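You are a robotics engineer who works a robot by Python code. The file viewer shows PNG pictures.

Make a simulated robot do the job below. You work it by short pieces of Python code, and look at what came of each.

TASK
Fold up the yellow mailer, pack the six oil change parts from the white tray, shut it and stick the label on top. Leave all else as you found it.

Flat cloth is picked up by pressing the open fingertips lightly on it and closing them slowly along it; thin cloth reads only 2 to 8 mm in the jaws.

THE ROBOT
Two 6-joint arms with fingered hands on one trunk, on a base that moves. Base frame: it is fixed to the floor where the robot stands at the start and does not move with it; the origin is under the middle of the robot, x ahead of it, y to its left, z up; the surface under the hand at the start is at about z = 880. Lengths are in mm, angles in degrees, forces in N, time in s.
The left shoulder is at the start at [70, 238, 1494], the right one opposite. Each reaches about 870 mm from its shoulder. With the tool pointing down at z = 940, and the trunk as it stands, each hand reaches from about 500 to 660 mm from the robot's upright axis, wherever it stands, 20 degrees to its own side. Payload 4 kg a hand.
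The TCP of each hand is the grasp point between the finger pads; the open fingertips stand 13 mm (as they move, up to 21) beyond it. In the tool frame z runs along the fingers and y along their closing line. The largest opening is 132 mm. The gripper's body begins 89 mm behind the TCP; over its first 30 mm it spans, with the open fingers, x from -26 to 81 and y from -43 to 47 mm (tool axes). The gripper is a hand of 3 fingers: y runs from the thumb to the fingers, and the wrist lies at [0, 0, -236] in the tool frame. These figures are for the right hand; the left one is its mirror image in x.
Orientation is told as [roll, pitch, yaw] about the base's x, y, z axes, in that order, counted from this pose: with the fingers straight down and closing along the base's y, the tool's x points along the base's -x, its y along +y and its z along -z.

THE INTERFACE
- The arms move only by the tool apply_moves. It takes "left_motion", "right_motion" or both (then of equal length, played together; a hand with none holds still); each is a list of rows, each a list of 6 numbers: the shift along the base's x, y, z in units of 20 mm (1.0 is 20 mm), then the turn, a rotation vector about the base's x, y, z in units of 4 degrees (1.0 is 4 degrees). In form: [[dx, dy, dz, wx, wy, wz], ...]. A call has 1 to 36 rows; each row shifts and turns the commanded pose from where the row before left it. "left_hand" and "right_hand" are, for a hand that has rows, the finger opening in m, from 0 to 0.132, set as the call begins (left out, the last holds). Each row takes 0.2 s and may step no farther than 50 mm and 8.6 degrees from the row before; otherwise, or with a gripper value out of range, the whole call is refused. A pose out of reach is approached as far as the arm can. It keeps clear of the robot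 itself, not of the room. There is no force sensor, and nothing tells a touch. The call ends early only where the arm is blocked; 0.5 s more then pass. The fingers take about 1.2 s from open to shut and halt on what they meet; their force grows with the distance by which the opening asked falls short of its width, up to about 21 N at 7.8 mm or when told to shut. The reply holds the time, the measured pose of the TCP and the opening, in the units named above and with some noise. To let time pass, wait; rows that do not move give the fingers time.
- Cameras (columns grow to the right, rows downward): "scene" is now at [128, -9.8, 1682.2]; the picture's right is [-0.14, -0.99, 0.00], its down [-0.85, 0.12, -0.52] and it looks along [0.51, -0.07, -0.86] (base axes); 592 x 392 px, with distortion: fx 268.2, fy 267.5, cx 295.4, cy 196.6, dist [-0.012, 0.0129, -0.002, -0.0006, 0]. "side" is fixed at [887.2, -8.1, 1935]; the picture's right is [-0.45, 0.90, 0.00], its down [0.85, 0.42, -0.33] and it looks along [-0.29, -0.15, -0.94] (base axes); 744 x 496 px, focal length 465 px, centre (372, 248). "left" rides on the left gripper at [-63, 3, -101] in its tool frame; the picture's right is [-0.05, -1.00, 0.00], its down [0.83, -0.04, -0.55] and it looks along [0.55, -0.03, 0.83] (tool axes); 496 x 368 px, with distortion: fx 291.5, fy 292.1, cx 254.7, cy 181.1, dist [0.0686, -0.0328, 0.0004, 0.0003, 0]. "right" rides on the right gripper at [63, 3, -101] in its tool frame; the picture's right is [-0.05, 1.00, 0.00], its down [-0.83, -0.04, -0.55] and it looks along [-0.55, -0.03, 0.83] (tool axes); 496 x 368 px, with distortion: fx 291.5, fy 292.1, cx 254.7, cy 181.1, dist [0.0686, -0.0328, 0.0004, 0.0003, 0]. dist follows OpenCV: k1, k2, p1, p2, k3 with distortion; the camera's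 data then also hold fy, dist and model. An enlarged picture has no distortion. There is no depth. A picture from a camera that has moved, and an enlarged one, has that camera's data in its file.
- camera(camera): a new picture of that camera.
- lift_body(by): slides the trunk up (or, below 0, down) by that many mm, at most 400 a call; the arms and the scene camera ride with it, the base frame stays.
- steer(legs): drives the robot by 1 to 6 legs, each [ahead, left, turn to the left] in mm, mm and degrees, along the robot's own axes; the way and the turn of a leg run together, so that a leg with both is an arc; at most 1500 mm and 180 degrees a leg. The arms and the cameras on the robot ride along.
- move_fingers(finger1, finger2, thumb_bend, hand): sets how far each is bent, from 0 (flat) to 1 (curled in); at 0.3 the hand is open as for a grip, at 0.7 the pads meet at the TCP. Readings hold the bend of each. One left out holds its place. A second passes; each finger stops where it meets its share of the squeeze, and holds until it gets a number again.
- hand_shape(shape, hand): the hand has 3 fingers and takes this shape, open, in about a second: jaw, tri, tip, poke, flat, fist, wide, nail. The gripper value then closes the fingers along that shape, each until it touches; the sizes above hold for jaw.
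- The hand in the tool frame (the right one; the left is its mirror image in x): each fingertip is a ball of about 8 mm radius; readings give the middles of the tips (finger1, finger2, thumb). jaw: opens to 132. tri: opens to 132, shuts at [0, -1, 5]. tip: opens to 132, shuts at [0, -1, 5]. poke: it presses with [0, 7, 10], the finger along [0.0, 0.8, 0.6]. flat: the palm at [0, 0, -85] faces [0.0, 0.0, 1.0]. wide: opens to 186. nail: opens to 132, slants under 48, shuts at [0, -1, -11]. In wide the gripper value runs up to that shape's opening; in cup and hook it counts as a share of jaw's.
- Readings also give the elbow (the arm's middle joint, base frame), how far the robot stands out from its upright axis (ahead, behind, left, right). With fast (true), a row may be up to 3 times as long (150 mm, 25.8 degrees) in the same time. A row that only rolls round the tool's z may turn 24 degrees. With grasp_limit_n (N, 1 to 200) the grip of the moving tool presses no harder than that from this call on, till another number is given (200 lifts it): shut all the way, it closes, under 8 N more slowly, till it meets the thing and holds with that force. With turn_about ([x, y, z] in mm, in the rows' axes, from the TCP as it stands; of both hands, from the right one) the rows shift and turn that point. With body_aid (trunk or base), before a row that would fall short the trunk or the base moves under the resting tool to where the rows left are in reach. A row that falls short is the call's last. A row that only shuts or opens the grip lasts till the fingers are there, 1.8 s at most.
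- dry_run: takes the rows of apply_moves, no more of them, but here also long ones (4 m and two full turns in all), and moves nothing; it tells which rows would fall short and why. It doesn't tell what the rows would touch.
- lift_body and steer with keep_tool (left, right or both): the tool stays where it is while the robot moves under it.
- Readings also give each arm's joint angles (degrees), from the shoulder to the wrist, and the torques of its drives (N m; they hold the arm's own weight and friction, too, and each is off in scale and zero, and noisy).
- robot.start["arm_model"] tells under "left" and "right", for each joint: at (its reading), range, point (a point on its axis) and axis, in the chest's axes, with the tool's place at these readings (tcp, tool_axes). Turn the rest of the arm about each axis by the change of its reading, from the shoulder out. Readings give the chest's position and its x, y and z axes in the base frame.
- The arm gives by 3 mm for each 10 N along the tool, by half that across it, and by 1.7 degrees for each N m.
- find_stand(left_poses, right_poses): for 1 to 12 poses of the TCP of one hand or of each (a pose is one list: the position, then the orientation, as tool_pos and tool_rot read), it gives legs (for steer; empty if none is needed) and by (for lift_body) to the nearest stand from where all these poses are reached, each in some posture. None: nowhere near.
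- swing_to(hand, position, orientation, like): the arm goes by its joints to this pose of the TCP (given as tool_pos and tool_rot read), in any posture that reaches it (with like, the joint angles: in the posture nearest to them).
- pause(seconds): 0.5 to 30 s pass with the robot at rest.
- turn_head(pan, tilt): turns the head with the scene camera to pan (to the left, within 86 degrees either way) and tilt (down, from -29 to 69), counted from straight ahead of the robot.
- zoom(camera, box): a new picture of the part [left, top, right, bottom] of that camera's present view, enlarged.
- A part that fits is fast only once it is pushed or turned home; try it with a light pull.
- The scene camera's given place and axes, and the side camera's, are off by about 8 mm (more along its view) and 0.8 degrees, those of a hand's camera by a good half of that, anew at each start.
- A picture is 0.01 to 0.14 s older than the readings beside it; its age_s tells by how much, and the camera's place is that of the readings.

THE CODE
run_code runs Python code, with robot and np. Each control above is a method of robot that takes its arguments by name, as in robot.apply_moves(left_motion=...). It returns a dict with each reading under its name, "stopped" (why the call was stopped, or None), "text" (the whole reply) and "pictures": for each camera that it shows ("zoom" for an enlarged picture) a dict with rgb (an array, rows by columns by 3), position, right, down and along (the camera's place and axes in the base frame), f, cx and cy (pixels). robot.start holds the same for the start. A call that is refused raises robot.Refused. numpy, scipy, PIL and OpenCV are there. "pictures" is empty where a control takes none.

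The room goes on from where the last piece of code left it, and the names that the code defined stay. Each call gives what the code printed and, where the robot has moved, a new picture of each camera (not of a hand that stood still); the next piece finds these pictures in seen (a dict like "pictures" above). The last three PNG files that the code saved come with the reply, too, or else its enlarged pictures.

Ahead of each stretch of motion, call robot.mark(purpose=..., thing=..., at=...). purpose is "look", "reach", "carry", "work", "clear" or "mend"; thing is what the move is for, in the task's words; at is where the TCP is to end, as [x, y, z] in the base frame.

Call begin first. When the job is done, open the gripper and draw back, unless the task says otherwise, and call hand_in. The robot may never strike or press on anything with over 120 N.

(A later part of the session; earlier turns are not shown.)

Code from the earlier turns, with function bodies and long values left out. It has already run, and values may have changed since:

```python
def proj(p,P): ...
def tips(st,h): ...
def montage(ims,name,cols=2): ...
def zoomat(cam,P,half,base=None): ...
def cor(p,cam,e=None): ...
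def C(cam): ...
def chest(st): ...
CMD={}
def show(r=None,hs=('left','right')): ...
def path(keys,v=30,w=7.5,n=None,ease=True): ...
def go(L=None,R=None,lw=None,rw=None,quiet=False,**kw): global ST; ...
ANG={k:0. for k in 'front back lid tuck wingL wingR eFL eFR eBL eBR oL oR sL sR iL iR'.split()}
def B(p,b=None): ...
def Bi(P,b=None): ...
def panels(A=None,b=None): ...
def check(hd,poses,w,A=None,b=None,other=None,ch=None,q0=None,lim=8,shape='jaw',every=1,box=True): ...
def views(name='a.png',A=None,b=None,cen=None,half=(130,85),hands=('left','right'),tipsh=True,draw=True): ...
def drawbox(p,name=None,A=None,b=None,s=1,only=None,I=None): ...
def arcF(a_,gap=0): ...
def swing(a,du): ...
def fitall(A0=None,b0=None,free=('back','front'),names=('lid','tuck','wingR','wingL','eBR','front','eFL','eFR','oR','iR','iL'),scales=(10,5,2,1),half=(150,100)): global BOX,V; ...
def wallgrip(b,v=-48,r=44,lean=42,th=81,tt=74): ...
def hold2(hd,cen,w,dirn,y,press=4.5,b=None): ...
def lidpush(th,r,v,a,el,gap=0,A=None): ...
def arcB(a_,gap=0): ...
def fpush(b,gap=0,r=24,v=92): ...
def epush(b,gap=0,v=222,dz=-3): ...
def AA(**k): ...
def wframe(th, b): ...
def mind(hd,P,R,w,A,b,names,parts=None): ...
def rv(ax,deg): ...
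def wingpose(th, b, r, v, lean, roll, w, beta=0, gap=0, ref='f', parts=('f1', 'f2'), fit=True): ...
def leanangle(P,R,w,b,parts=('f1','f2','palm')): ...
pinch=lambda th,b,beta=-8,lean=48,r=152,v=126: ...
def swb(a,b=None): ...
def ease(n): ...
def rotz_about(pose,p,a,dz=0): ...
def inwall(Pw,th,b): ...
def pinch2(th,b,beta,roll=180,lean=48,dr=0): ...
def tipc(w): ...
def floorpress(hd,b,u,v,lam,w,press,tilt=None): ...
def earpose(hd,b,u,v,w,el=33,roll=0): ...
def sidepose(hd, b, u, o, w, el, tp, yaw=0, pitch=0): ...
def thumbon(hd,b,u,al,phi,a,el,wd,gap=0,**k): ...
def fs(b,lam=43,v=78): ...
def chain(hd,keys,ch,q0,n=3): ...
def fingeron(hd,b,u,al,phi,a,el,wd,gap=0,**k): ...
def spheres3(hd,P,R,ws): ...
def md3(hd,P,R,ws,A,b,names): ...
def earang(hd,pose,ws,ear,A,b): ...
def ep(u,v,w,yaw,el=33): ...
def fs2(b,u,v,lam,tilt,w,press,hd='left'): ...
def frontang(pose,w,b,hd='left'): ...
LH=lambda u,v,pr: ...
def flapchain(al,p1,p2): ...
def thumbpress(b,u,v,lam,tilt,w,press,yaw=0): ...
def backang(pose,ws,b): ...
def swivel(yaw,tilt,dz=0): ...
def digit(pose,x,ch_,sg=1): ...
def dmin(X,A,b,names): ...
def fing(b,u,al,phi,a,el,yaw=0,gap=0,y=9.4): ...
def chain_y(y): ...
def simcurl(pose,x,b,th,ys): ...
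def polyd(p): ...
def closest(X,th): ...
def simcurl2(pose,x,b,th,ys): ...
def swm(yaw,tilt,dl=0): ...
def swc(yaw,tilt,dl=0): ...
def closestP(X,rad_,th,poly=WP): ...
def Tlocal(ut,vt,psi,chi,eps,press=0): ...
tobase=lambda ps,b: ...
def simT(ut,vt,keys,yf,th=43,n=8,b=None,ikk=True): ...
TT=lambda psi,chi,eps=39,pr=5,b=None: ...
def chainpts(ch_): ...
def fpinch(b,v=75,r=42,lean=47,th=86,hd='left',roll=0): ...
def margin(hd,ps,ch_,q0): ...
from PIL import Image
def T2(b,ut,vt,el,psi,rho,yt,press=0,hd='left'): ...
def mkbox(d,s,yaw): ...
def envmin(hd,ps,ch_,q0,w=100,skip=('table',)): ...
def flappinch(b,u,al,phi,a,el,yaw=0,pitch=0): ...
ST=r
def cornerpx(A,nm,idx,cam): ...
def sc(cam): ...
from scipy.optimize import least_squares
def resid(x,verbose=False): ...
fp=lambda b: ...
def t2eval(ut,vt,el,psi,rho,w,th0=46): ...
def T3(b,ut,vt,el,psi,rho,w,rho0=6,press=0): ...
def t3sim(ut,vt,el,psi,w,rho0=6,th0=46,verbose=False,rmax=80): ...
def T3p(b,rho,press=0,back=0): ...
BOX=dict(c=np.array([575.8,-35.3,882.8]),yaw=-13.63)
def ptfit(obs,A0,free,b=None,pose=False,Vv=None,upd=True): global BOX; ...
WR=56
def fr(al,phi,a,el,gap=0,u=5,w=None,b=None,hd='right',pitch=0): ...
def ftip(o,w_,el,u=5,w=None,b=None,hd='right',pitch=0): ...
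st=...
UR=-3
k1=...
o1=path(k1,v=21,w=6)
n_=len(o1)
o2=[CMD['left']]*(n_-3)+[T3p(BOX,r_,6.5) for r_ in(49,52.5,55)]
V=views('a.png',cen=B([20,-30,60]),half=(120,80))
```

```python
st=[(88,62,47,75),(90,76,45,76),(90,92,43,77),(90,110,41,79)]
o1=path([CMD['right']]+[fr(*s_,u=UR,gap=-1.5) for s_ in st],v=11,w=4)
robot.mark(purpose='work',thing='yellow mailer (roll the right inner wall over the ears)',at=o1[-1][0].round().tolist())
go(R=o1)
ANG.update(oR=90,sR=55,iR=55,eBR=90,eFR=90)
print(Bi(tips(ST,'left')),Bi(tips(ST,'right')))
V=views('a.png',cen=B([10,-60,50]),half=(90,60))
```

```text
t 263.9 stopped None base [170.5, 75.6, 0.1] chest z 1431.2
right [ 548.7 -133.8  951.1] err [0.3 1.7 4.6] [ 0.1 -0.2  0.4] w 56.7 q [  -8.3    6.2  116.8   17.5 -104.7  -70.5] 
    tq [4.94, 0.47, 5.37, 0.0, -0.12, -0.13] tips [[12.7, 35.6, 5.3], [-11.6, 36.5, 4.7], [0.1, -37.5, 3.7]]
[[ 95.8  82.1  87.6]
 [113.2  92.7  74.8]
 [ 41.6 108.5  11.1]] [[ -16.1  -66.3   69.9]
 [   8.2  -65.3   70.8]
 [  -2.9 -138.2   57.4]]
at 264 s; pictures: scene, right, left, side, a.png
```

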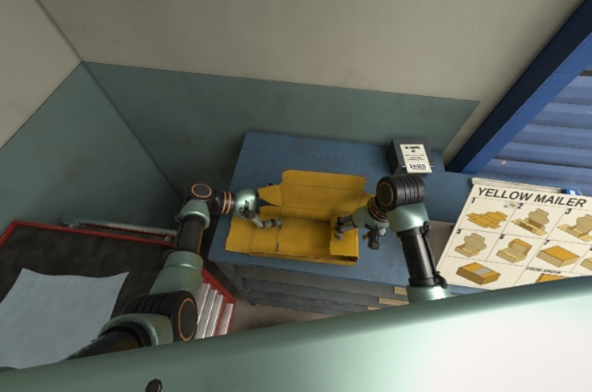

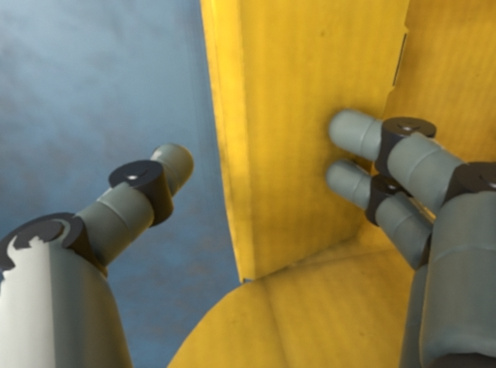

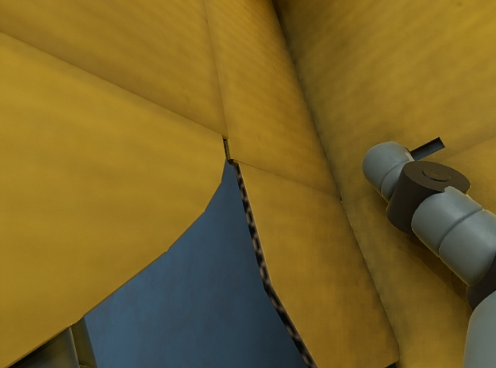

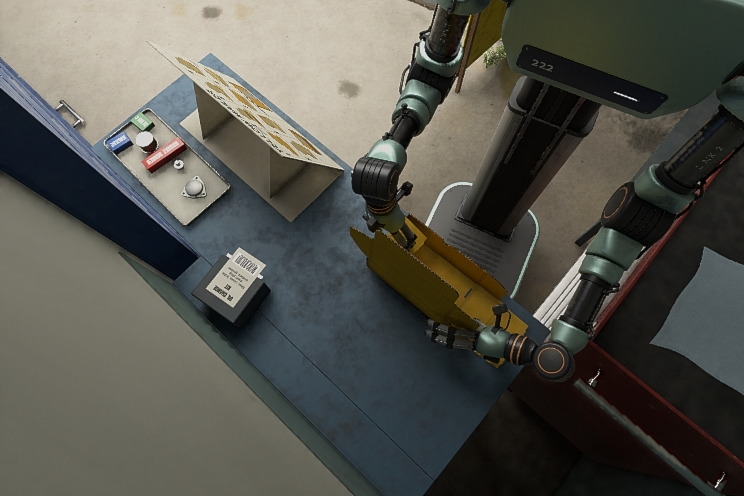

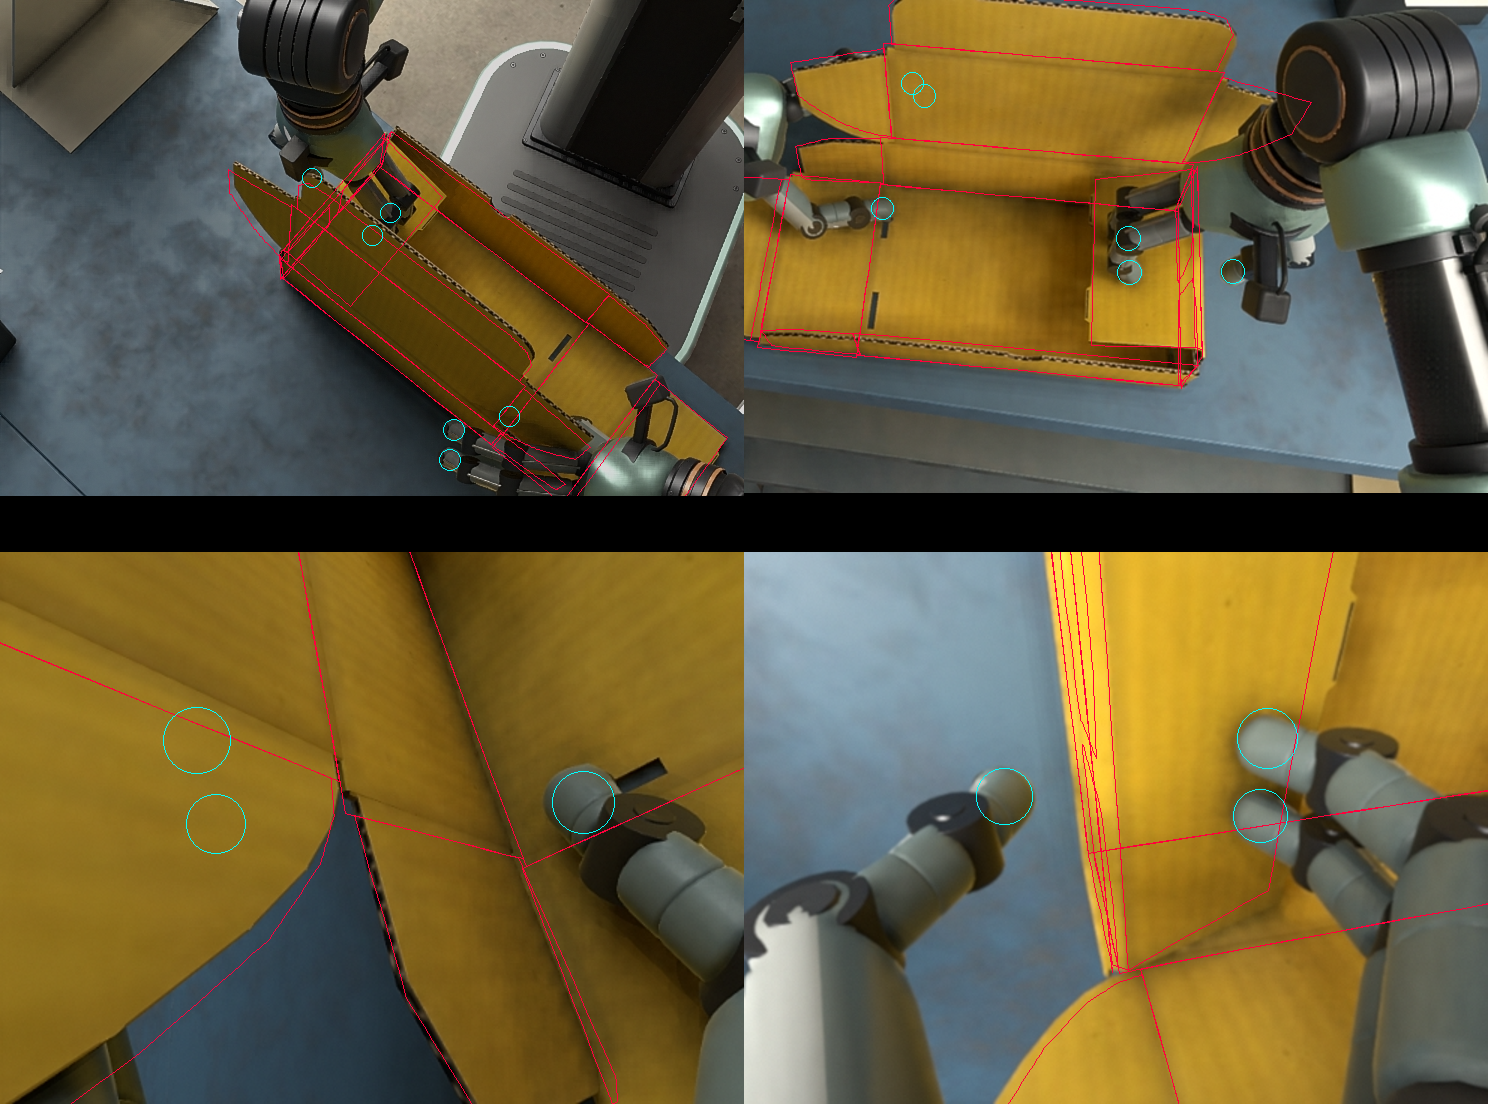

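```python
show();print(ST['left_bend'],ST['right_bend'])
z1=zoomat('scene',B([20,110,10]),25,cor(robot.camera(camera='scene')['pictures']['scene'],'scene'))
z2=zoomat('scene',B([-40,-105,45]),28,cor(robot.camera(camera='scene')['pictures']['scene'],'scene'))
z3=zoomat('side',B([-30,-105,55]),36,cor(robot.camera(camera='side')['pictures']['side'],'side'))
montage([Image.fromarray(z['rgb']).resize((744,int(744*z['rgb'].shape[0]/z['rgb'].shape[1]))) for z in(z1,z2,z3)],'a.png')
```

```text
t 263.9 stopped None base [170.5, 75.6, 0.1] chest z 1431.2
left [668.6  47.7 928.7] err [ 1.4 -0.5  1.5] [ 0.2  0.3 -0.1] w 84.4 q [ 18.   -6.7  58.   58.6 -80.8 -65.6] 
    tq [7.97, -0.46, 4.33, -0.49, 0.18, -0.24] tips [[-12.3, 51.2, 4.8], [11.8, 50.8, 4.9], [-0.5, -45.5, 4.0]]
right [ 548.7 -133.8  951.1] err [0.3 1.7 4.6] [ 0.1 -0.2  0.4] w 56.7 q [  -8.3    6.2  116.8   17.5 -104.7  -70.5] 
    tq [4.94, 0.47, 5.37, 0.0, -0.12, -0.13] tips [[12.7, 35.6, 5.3], [-11.6, 36.5, 4.7], [0.1, -37.5, 3.7]]
[0.44, 0.44, 0.46] [0.53, 0.52, 0.53]
at 264 s; pictures: a.png
```

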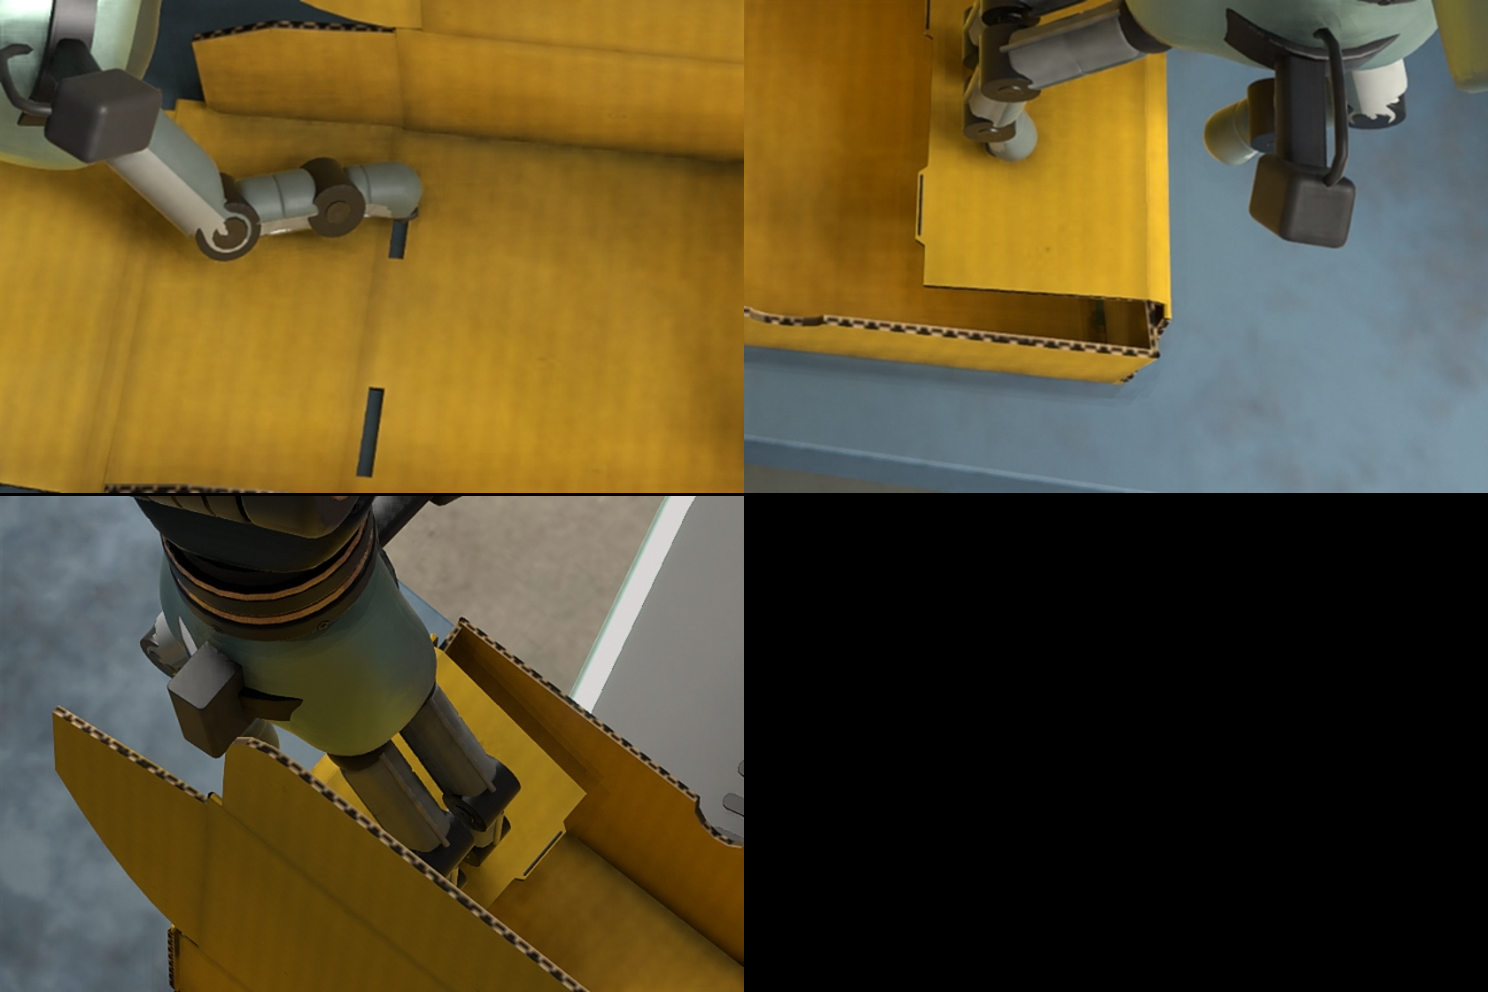

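```python
st=[(90,113,40,80),(90,124,38,81),(90,136,36,83)]
o1=[fr(*s_,u=UR,gap=-2,w=38) for s_ in st]
check('right',o1,38,A=[AA(oR=s_[0],sR=s_[1]/2,iR=s_[1]/2) for s_ in st],lim=9)
Pl,Rl=CMD['left']
o2=[(Pl-[0,0,1.5],Rl),(Pl-[0,0,3],Rl),(Pl-[0,0,3],Rl)]
go(L=o2,R=o1,rw=38)
ANG.update(oR=88,sR=66,iR=66,front=80)
print(Bi(tips(ST,'left')),Bi(tips(ST,'right')))
V=views('a.png',cen=B([0,-90,50]),half=(60,40))
```

```text
0 [ 550 -128  946] [  -7    3  115   13 -105  -72]  eBR:thtip:6 eFR:thtip:4 oR:thtip:-0 sR:th:8 iR:f2tip:-2
1 [ 549 -132  940] [  -7    3  114   12 -104  -73]  eFR:thtip:7 oR:thtip:4 iR:f1tip:-2
2 [ 548 -137  935] [  -7    2  113    9 -104  -74]  oR:thtip:9 iR:f1tip:-2
t 265.0 stopped None base [170.4, 75.6, 0.1] chest z 1432.2
left [668.6  47.6 927.5] err [ 1.4 -0.6  3.3] [ 0.2  0.7 -0.2] w 85.9 q [ 18.1  -6.7  57.6  58.6 -80.8 -65.6] 
    tq [7.56, 0.47, 3.33, -1.12, 0.74, -0.28] tips [[-11.8, 51.3, 4.9], [11.8, 51.8, 5.0], [-0.4, -44.8, 3.8]]
right [ 546.1 -135.4  938. ] err [-2.   1.3  3.4] [ 0.1 -0.1  0.5] w 41.4 q [  -8.     2.   114.8    9.3 -104.8  -73.8] 
    tq [4.64, 0.8, 5.66, -0.31, -0.27, -0.13] tips [[12.8, 29.0, 4.5], [-11.5, 29.0, 5.5], [0.1, -26.1, 3.3]]
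[[ 96.5  82.1  86.1]
 [114.   92.3  74. ]
 [ 42.  108.4  10.6]] [[ -18.3  -75.1   54.3]
 [   6.   -74.7   53.3]
 [  -5.1 -129.8   48.7]]
at 265 s; pictures: scene, right, side, a.png
```

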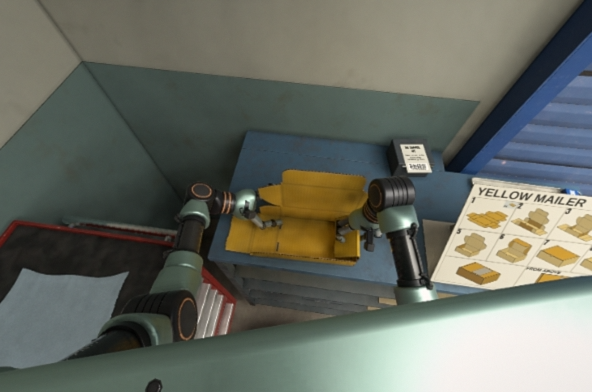

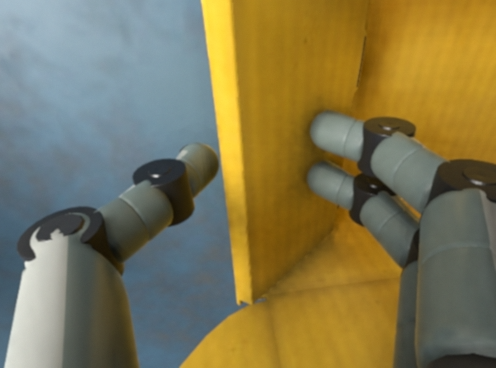

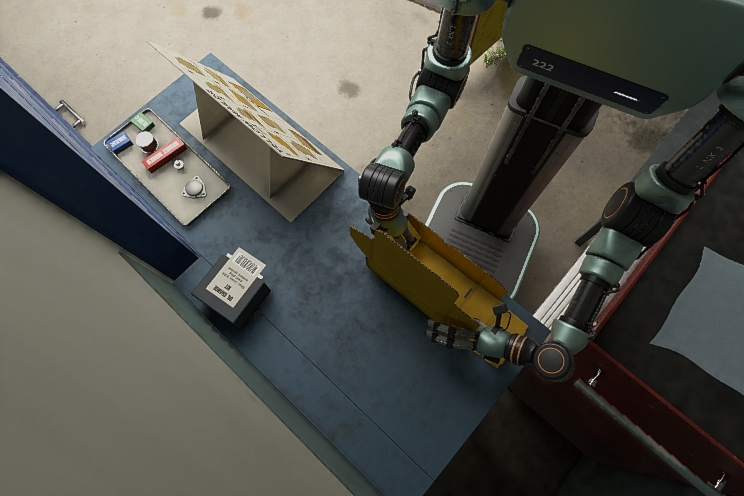

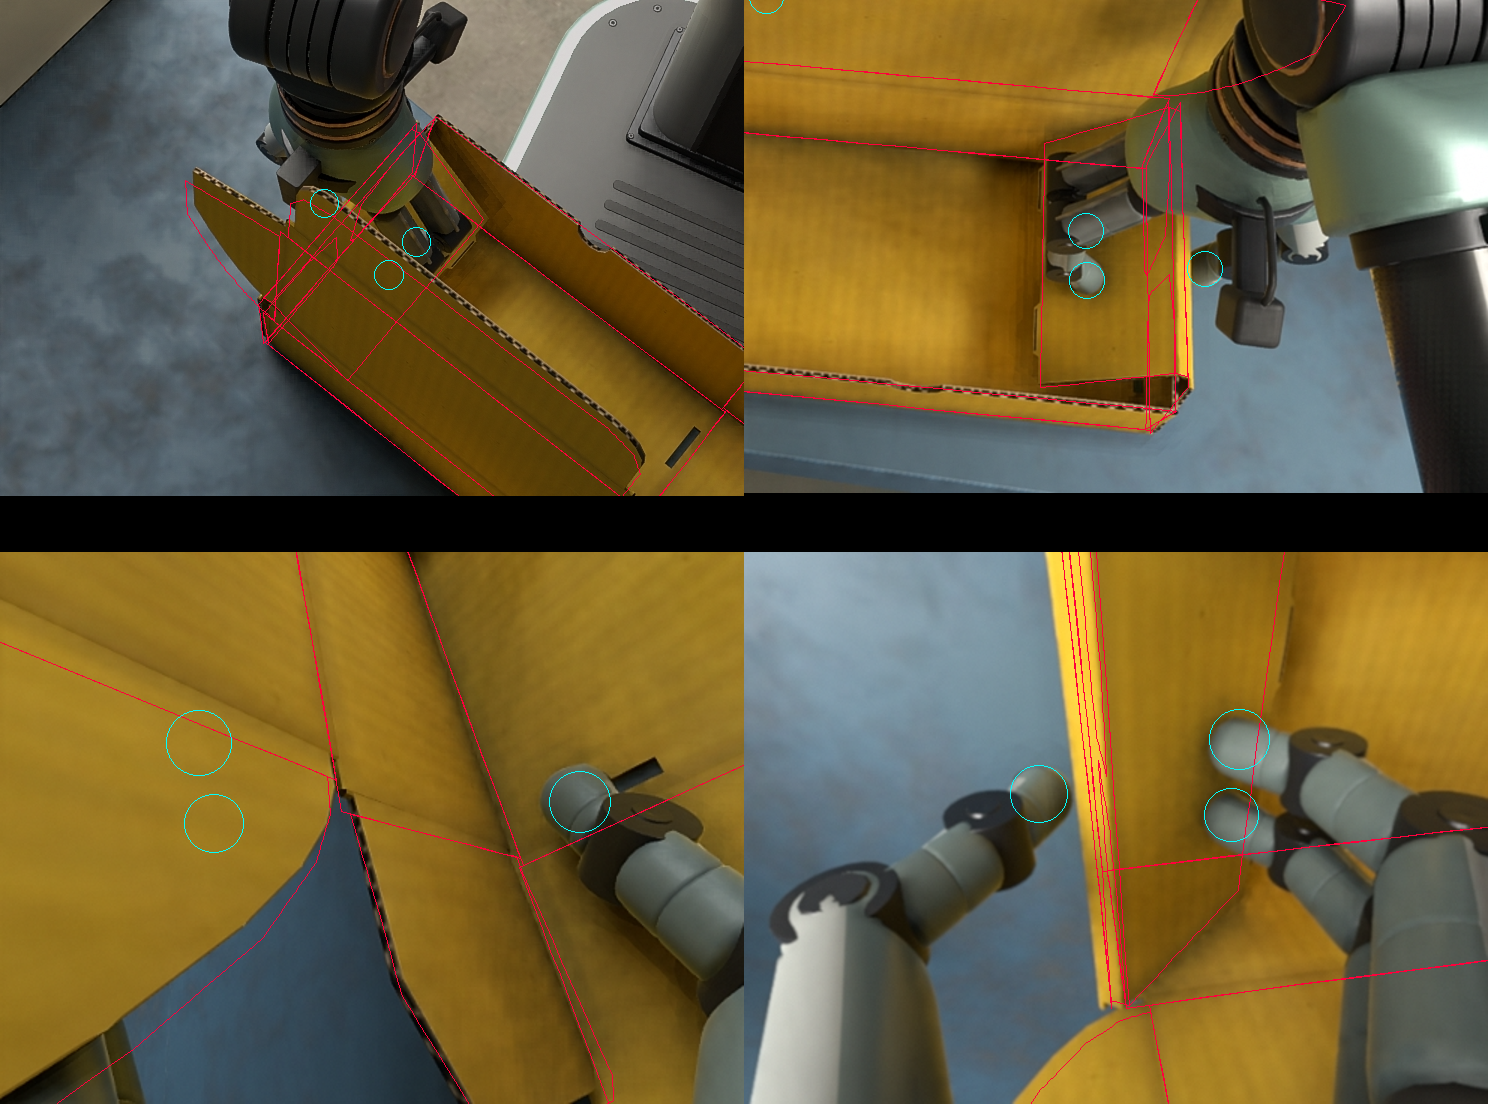

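```python
Pe,Re=sidepose('right',BOX,UR,109.5,35,86,(0,0,4.5))
o1=path([CMD['right'],(Pe,Re)],n=4,ease=False)
check('right',o1,20,box=False)
robot.mark(purpose='work',thing='yellow mailer (press the right inner wall out against the ears)',at=Pe.round().tolist())
go(R=o1,rw=0)
ANG.update(oR=90,sR=88,iR=88)
print(Bi(tips(ST,'left')),Bi(tips(ST,'right')));print(ST['text'][-400:])
V=views('a.png',cen=B([0,-100,35]),half=(55,36))
```

```text
0 [ 548 -138  931] [  -7    2  112    8 -104  -74]  
1 [ 548 -139  928] [  -7    1  112    7 -104  -74]  
2 [ 547 -140  925] [  -7    1  111    5 -103  -75]  
3 [ 547 -141  922] [  -7    0  111    4 -103  -75]  
t 266.2 stopped None base [170.4, 75.6, 0.1] chest z 1432.7
right [ 545.9 -136.8  929.7] err [-1.1  4.5  7.4] [ 0.9 -0.2  0.6] w 35.5 q [  -7.7    0.2  113.1    5.1 -104.3  -75.5] 
    tq [1.7, 3.29, 3.02, -0.95, -0.07, 0.0] tips [[12.1, 25.5, 4.1], [-12.6, 25.5, 3.8], [-0.3, -21.8, 2.8]]
[[ 96.1  82.3  86.2]
 [113.7  92.5  74.3]
 [ 41.9 108.5  10.5]] [[ -17.5  -80.1   45. ]
 [   7.2  -79.8   45.3]
 [  -4.6 -127.2   42.2]]
0.15, 3.02, -0.95, -0.07, 0.0]
right_elbow: [229.7, -158.4, 1112.0]
right joints allow a turn about the tool's z of: [240.0, -90.0]
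trunk travel left (down, up): [-879.0, 61.0]
robot x, y, heading: [170.4, 75.6, 0.1]
stands out: [555.0, 259.0, 300.0, 292.0]
chest position: [173.0, 81.7, 1432.7]
chest axes: [[1.0, 0.0032, 0.0], [-0.0032, 1.0, -0.001], [0.0, 0.001, 1.0]]
head pan, tilt: [-7.8, 58.6]
at 267 s; pictures: scene, right, side, a.png
```

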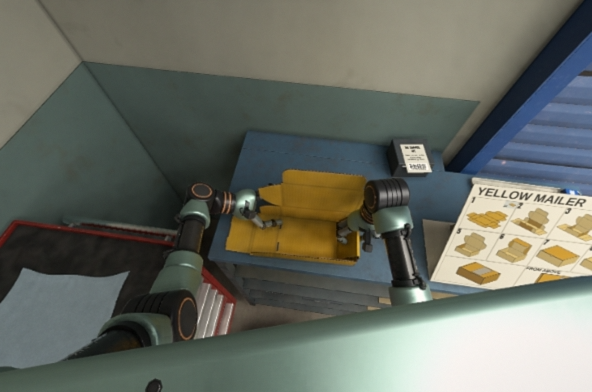

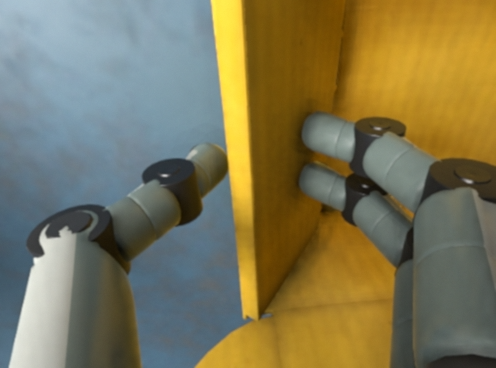

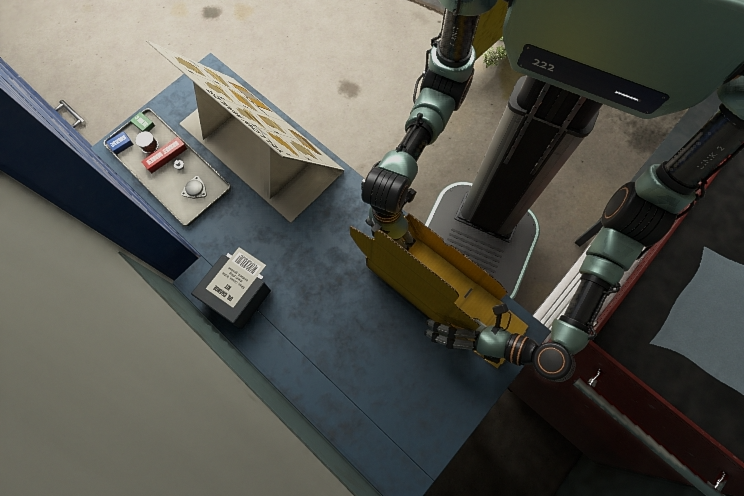

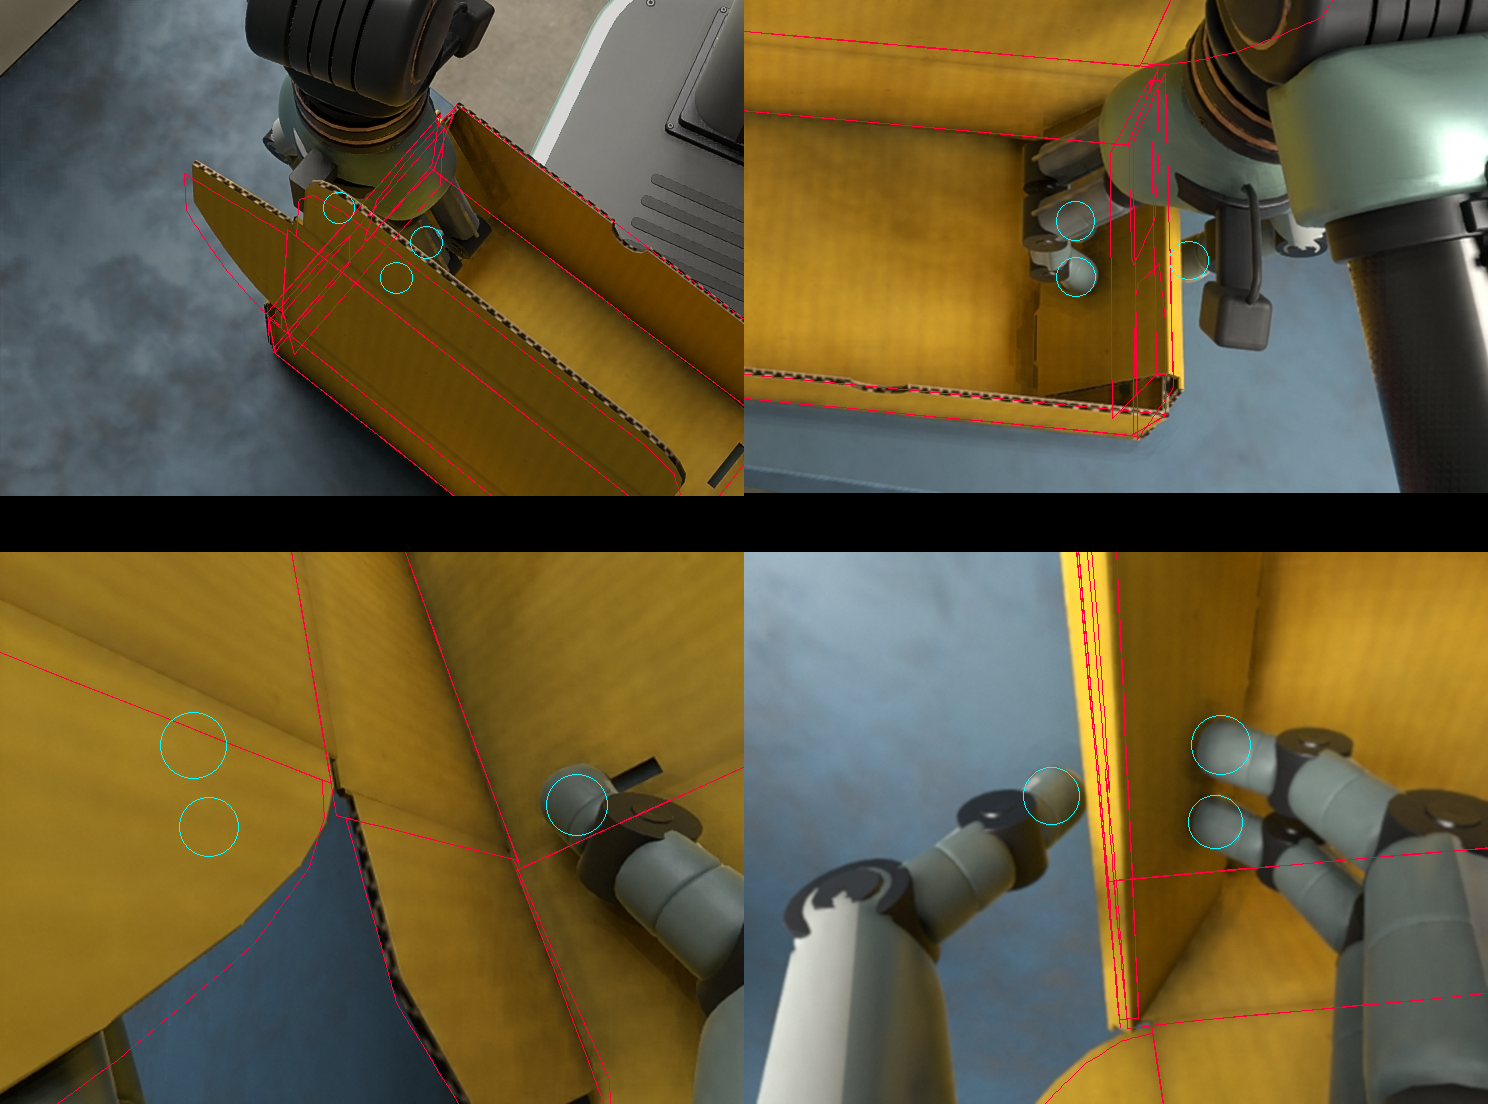

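```python
r=robot.camera(camera='right');print(list(r.keys()));print(r['text'][:600])
def Z(cam,P,half): return zoomat(cam,P,half,cor(robot.camera(camera=cam)['pictures'][cam],cam))
def mont(zs,name='a.png'): montage([Image.fromarray(z['rgb']).resize((744,int(744*z['rgb'].shape[0]/z['rgb'].shape[1])),Image.BICUBIC) for z in zs],name)
zs=[Z('scene',B([-45,-95,35]),22),Z('side',B([-55,-105,50]),26),Z('right',B([55,-105,40]),70),Z('left',B([0,-80,15]),60)]
mont(zs)
```

```text
['stopped', 'text', 'taken', 'pictures']
taken
Traceback (most recent call last):
  File "code163", line 4, in <module>
    zs=[Z('scene',B([-45,-95,35]),22),Z('side',B([-55,-105,50]),26),Z('right',B([55,-105,40]),70),Z('left',B([0,-80,15]),60)]
        ~^^^^^^^^^^^^^^^^^^^^^^^^^^^^
  File "code163", line 2, in Z
    def Z(cam,P,half): return zoomat(cam,P,half,cor(robot.camera(camera=cam)['pictures'][cam],cam))
                              ~~~~~~^^^^^^^^^^^^^^^^^^^^^^^^^^^^^^^^^^^^^^^^^^^^^^^^^^^^^^^^^^^^^^^
  File "code9", line 10, in zoomat
    return Z(cam,[int(l),int(t),int(r),int(b)])
TypeError: Z() missing 1 required positional argument: 'half'
at 269 s; pictures: none, as the robot has not moved
```

```python
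def Z(cam,box,name=None):
    r=robot.zoom(camera=cam,box=box); p=r['pictures']['zoom']
    if name: Image.fromarray(p['rgb']).save(name)
    return p
def zat(cam,P,half): return cor(zoomat(cam,P,half,C(cam)),cam)
zs=[zat('scene',B([-45,-95,35]),22),zat('side',B([-55,-105,50]),26),zat('right',B([55,-105,40]),70),zat('left',B([0,-80,15]),60)]
mont(zs)
```

```text
at 272 s; pictures: a.png
```

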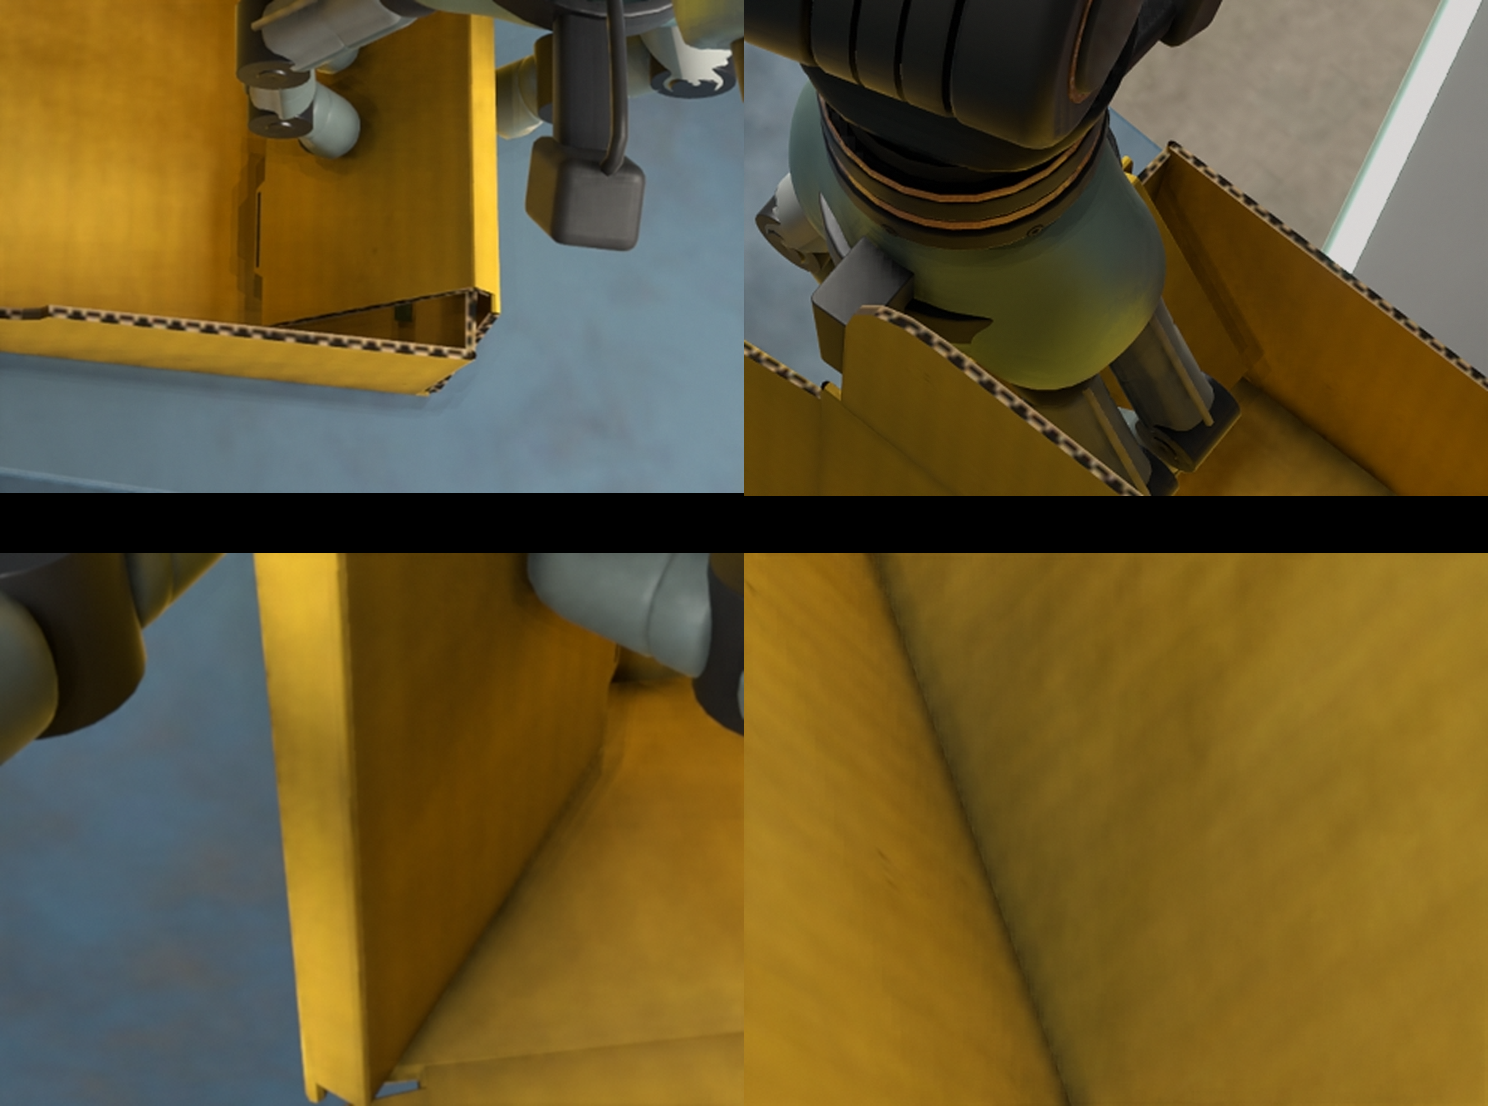

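```python
Pc,Rc=CMD['right']
go(R=[(np.array([547.7,-134.6,926.0]),Rc)])
print(Bi(tips(ST,'right')),ST['right_bend'])
r=robot.move_fingers(finger1=0.72,finger2=0.72,hand='right');ST=r;show();print(ST['right_bend'])
print(Bi(tips(ST,'left')),Bi(tips(ST,'right')))
V=views('a.png',cen=B([0,-100,35]),half=(55,36))
```

```text
t 274.9 stopped None base [170.4, 75.5, 0.1] chest z 1432.5
right [ 545.5 -134.1  930.1] err [-2.2  0.5  4.1] [0.4 0.  0.5] w 34.5 q [  -7.6   -1.4  113.2    3.  -104.6  -76.2] 
    tq [3.73, -1.11, 5.0, 0.0, -0.25, -0.14] tips [[11.9, 23.6, 3.6], [-12.6, 23.0, 3.9], [-0.3, -22.7, 2.5]]
[[ -18.3  -79.5   45.5]
 [   6.2  -79.8   45.2]
 [  -5.7 -125.6   43.1]] [0.61, 0.61, 0.6]
t 275.8 stopped None base [170.4, 75.6, 0.1] chest z 1432.6
left [668.4  47.7 927.4] err [ 1.2 -0.5  3.2] [ 0.2  0.7 -0.2] w 85.7 q [ 18.2  -6.6  57.5  58.6 -80.7 -65.7] 
    tq [7.77, 0.31, 3.46, -1.07, 0.54, -0.28] tips [[-11.8, 51.3, 4.9], [11.8, 51.8, 5.0], [-0.4, -44.8, 3.8]]
right [ 546.4 -132.9  931.2] err [-1.3  1.7  5.2] [ 0.5 -0.1  0.6] w 29.6 q [  -7.6   -1.4  113.4    3.1 -104.6  -76.2] 
    tq [2.78, 0.84, 4.19, -0.26, -0.36, 0.04] tips [[12.3, 19.9, 6.4], [-11.5, 19.2, 8.3], [-0.7, -22.5, 3.7]]
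[0.63, 0.62, 0.61]
[[ 96.3  82.2  86. ]
 [113.8  92.4  73.9]
 [ 41.8 108.5  10.5]] [[ -18.1  -81.6   43.6]
 [   5.7  -81.9   41.6]
 [  -4.6 -123.9   42.9]]
at 276 s; pictures: scene, right, side, a.png
```

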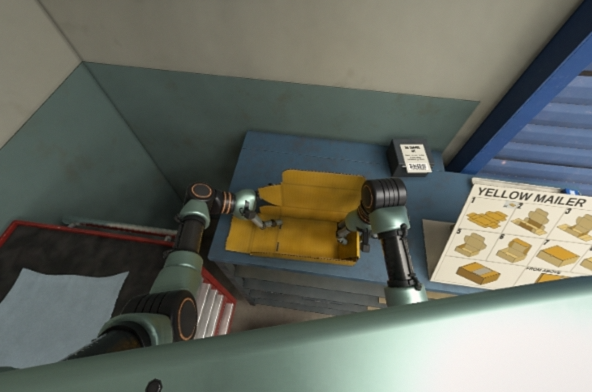

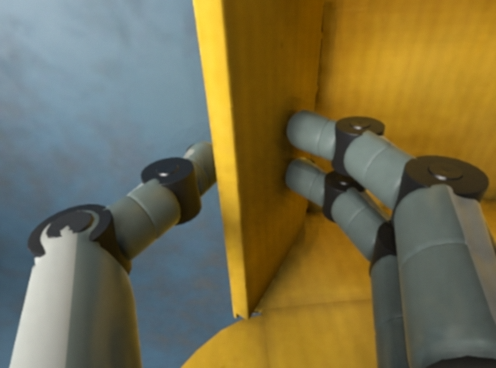

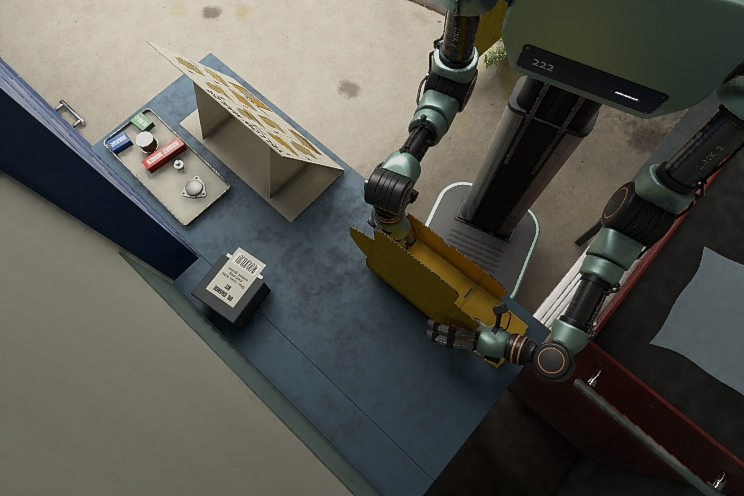

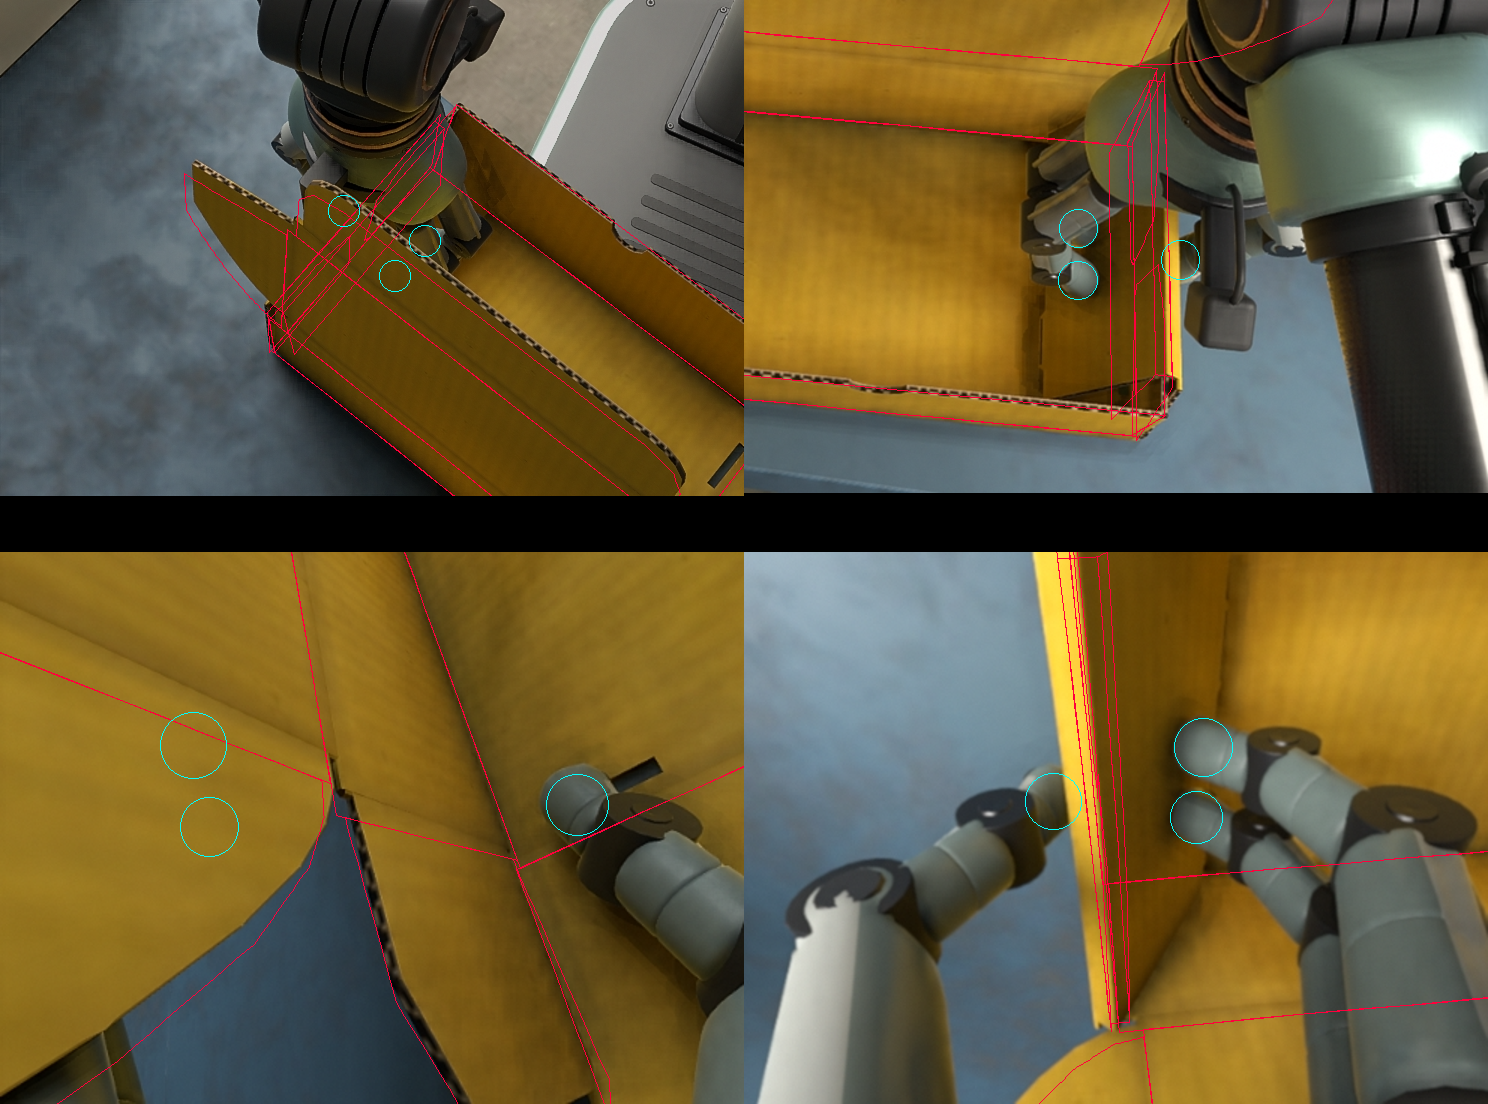

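```python
ANG.update(oR=87,sR=76,iR=76,back=89,front=80,eFR=86,eBR=86)
VZ=dict(scene=zat('scene',B([-55,-105,45]),17),side=zat('side',B([-68,-112,60]),13),right=zat('right',B([64,-112,66]),35),r2=zat('right',B([50,-75,8]),60))
ims=[drawbox(p,None,None,None,744/p['rgb'].shape[1]) for p in VZ.values()]
montage(ims,'b.png');mont(list(VZ.values()),'a.png')
```

```text
at 276 s; pictures: b.png, a.png
```

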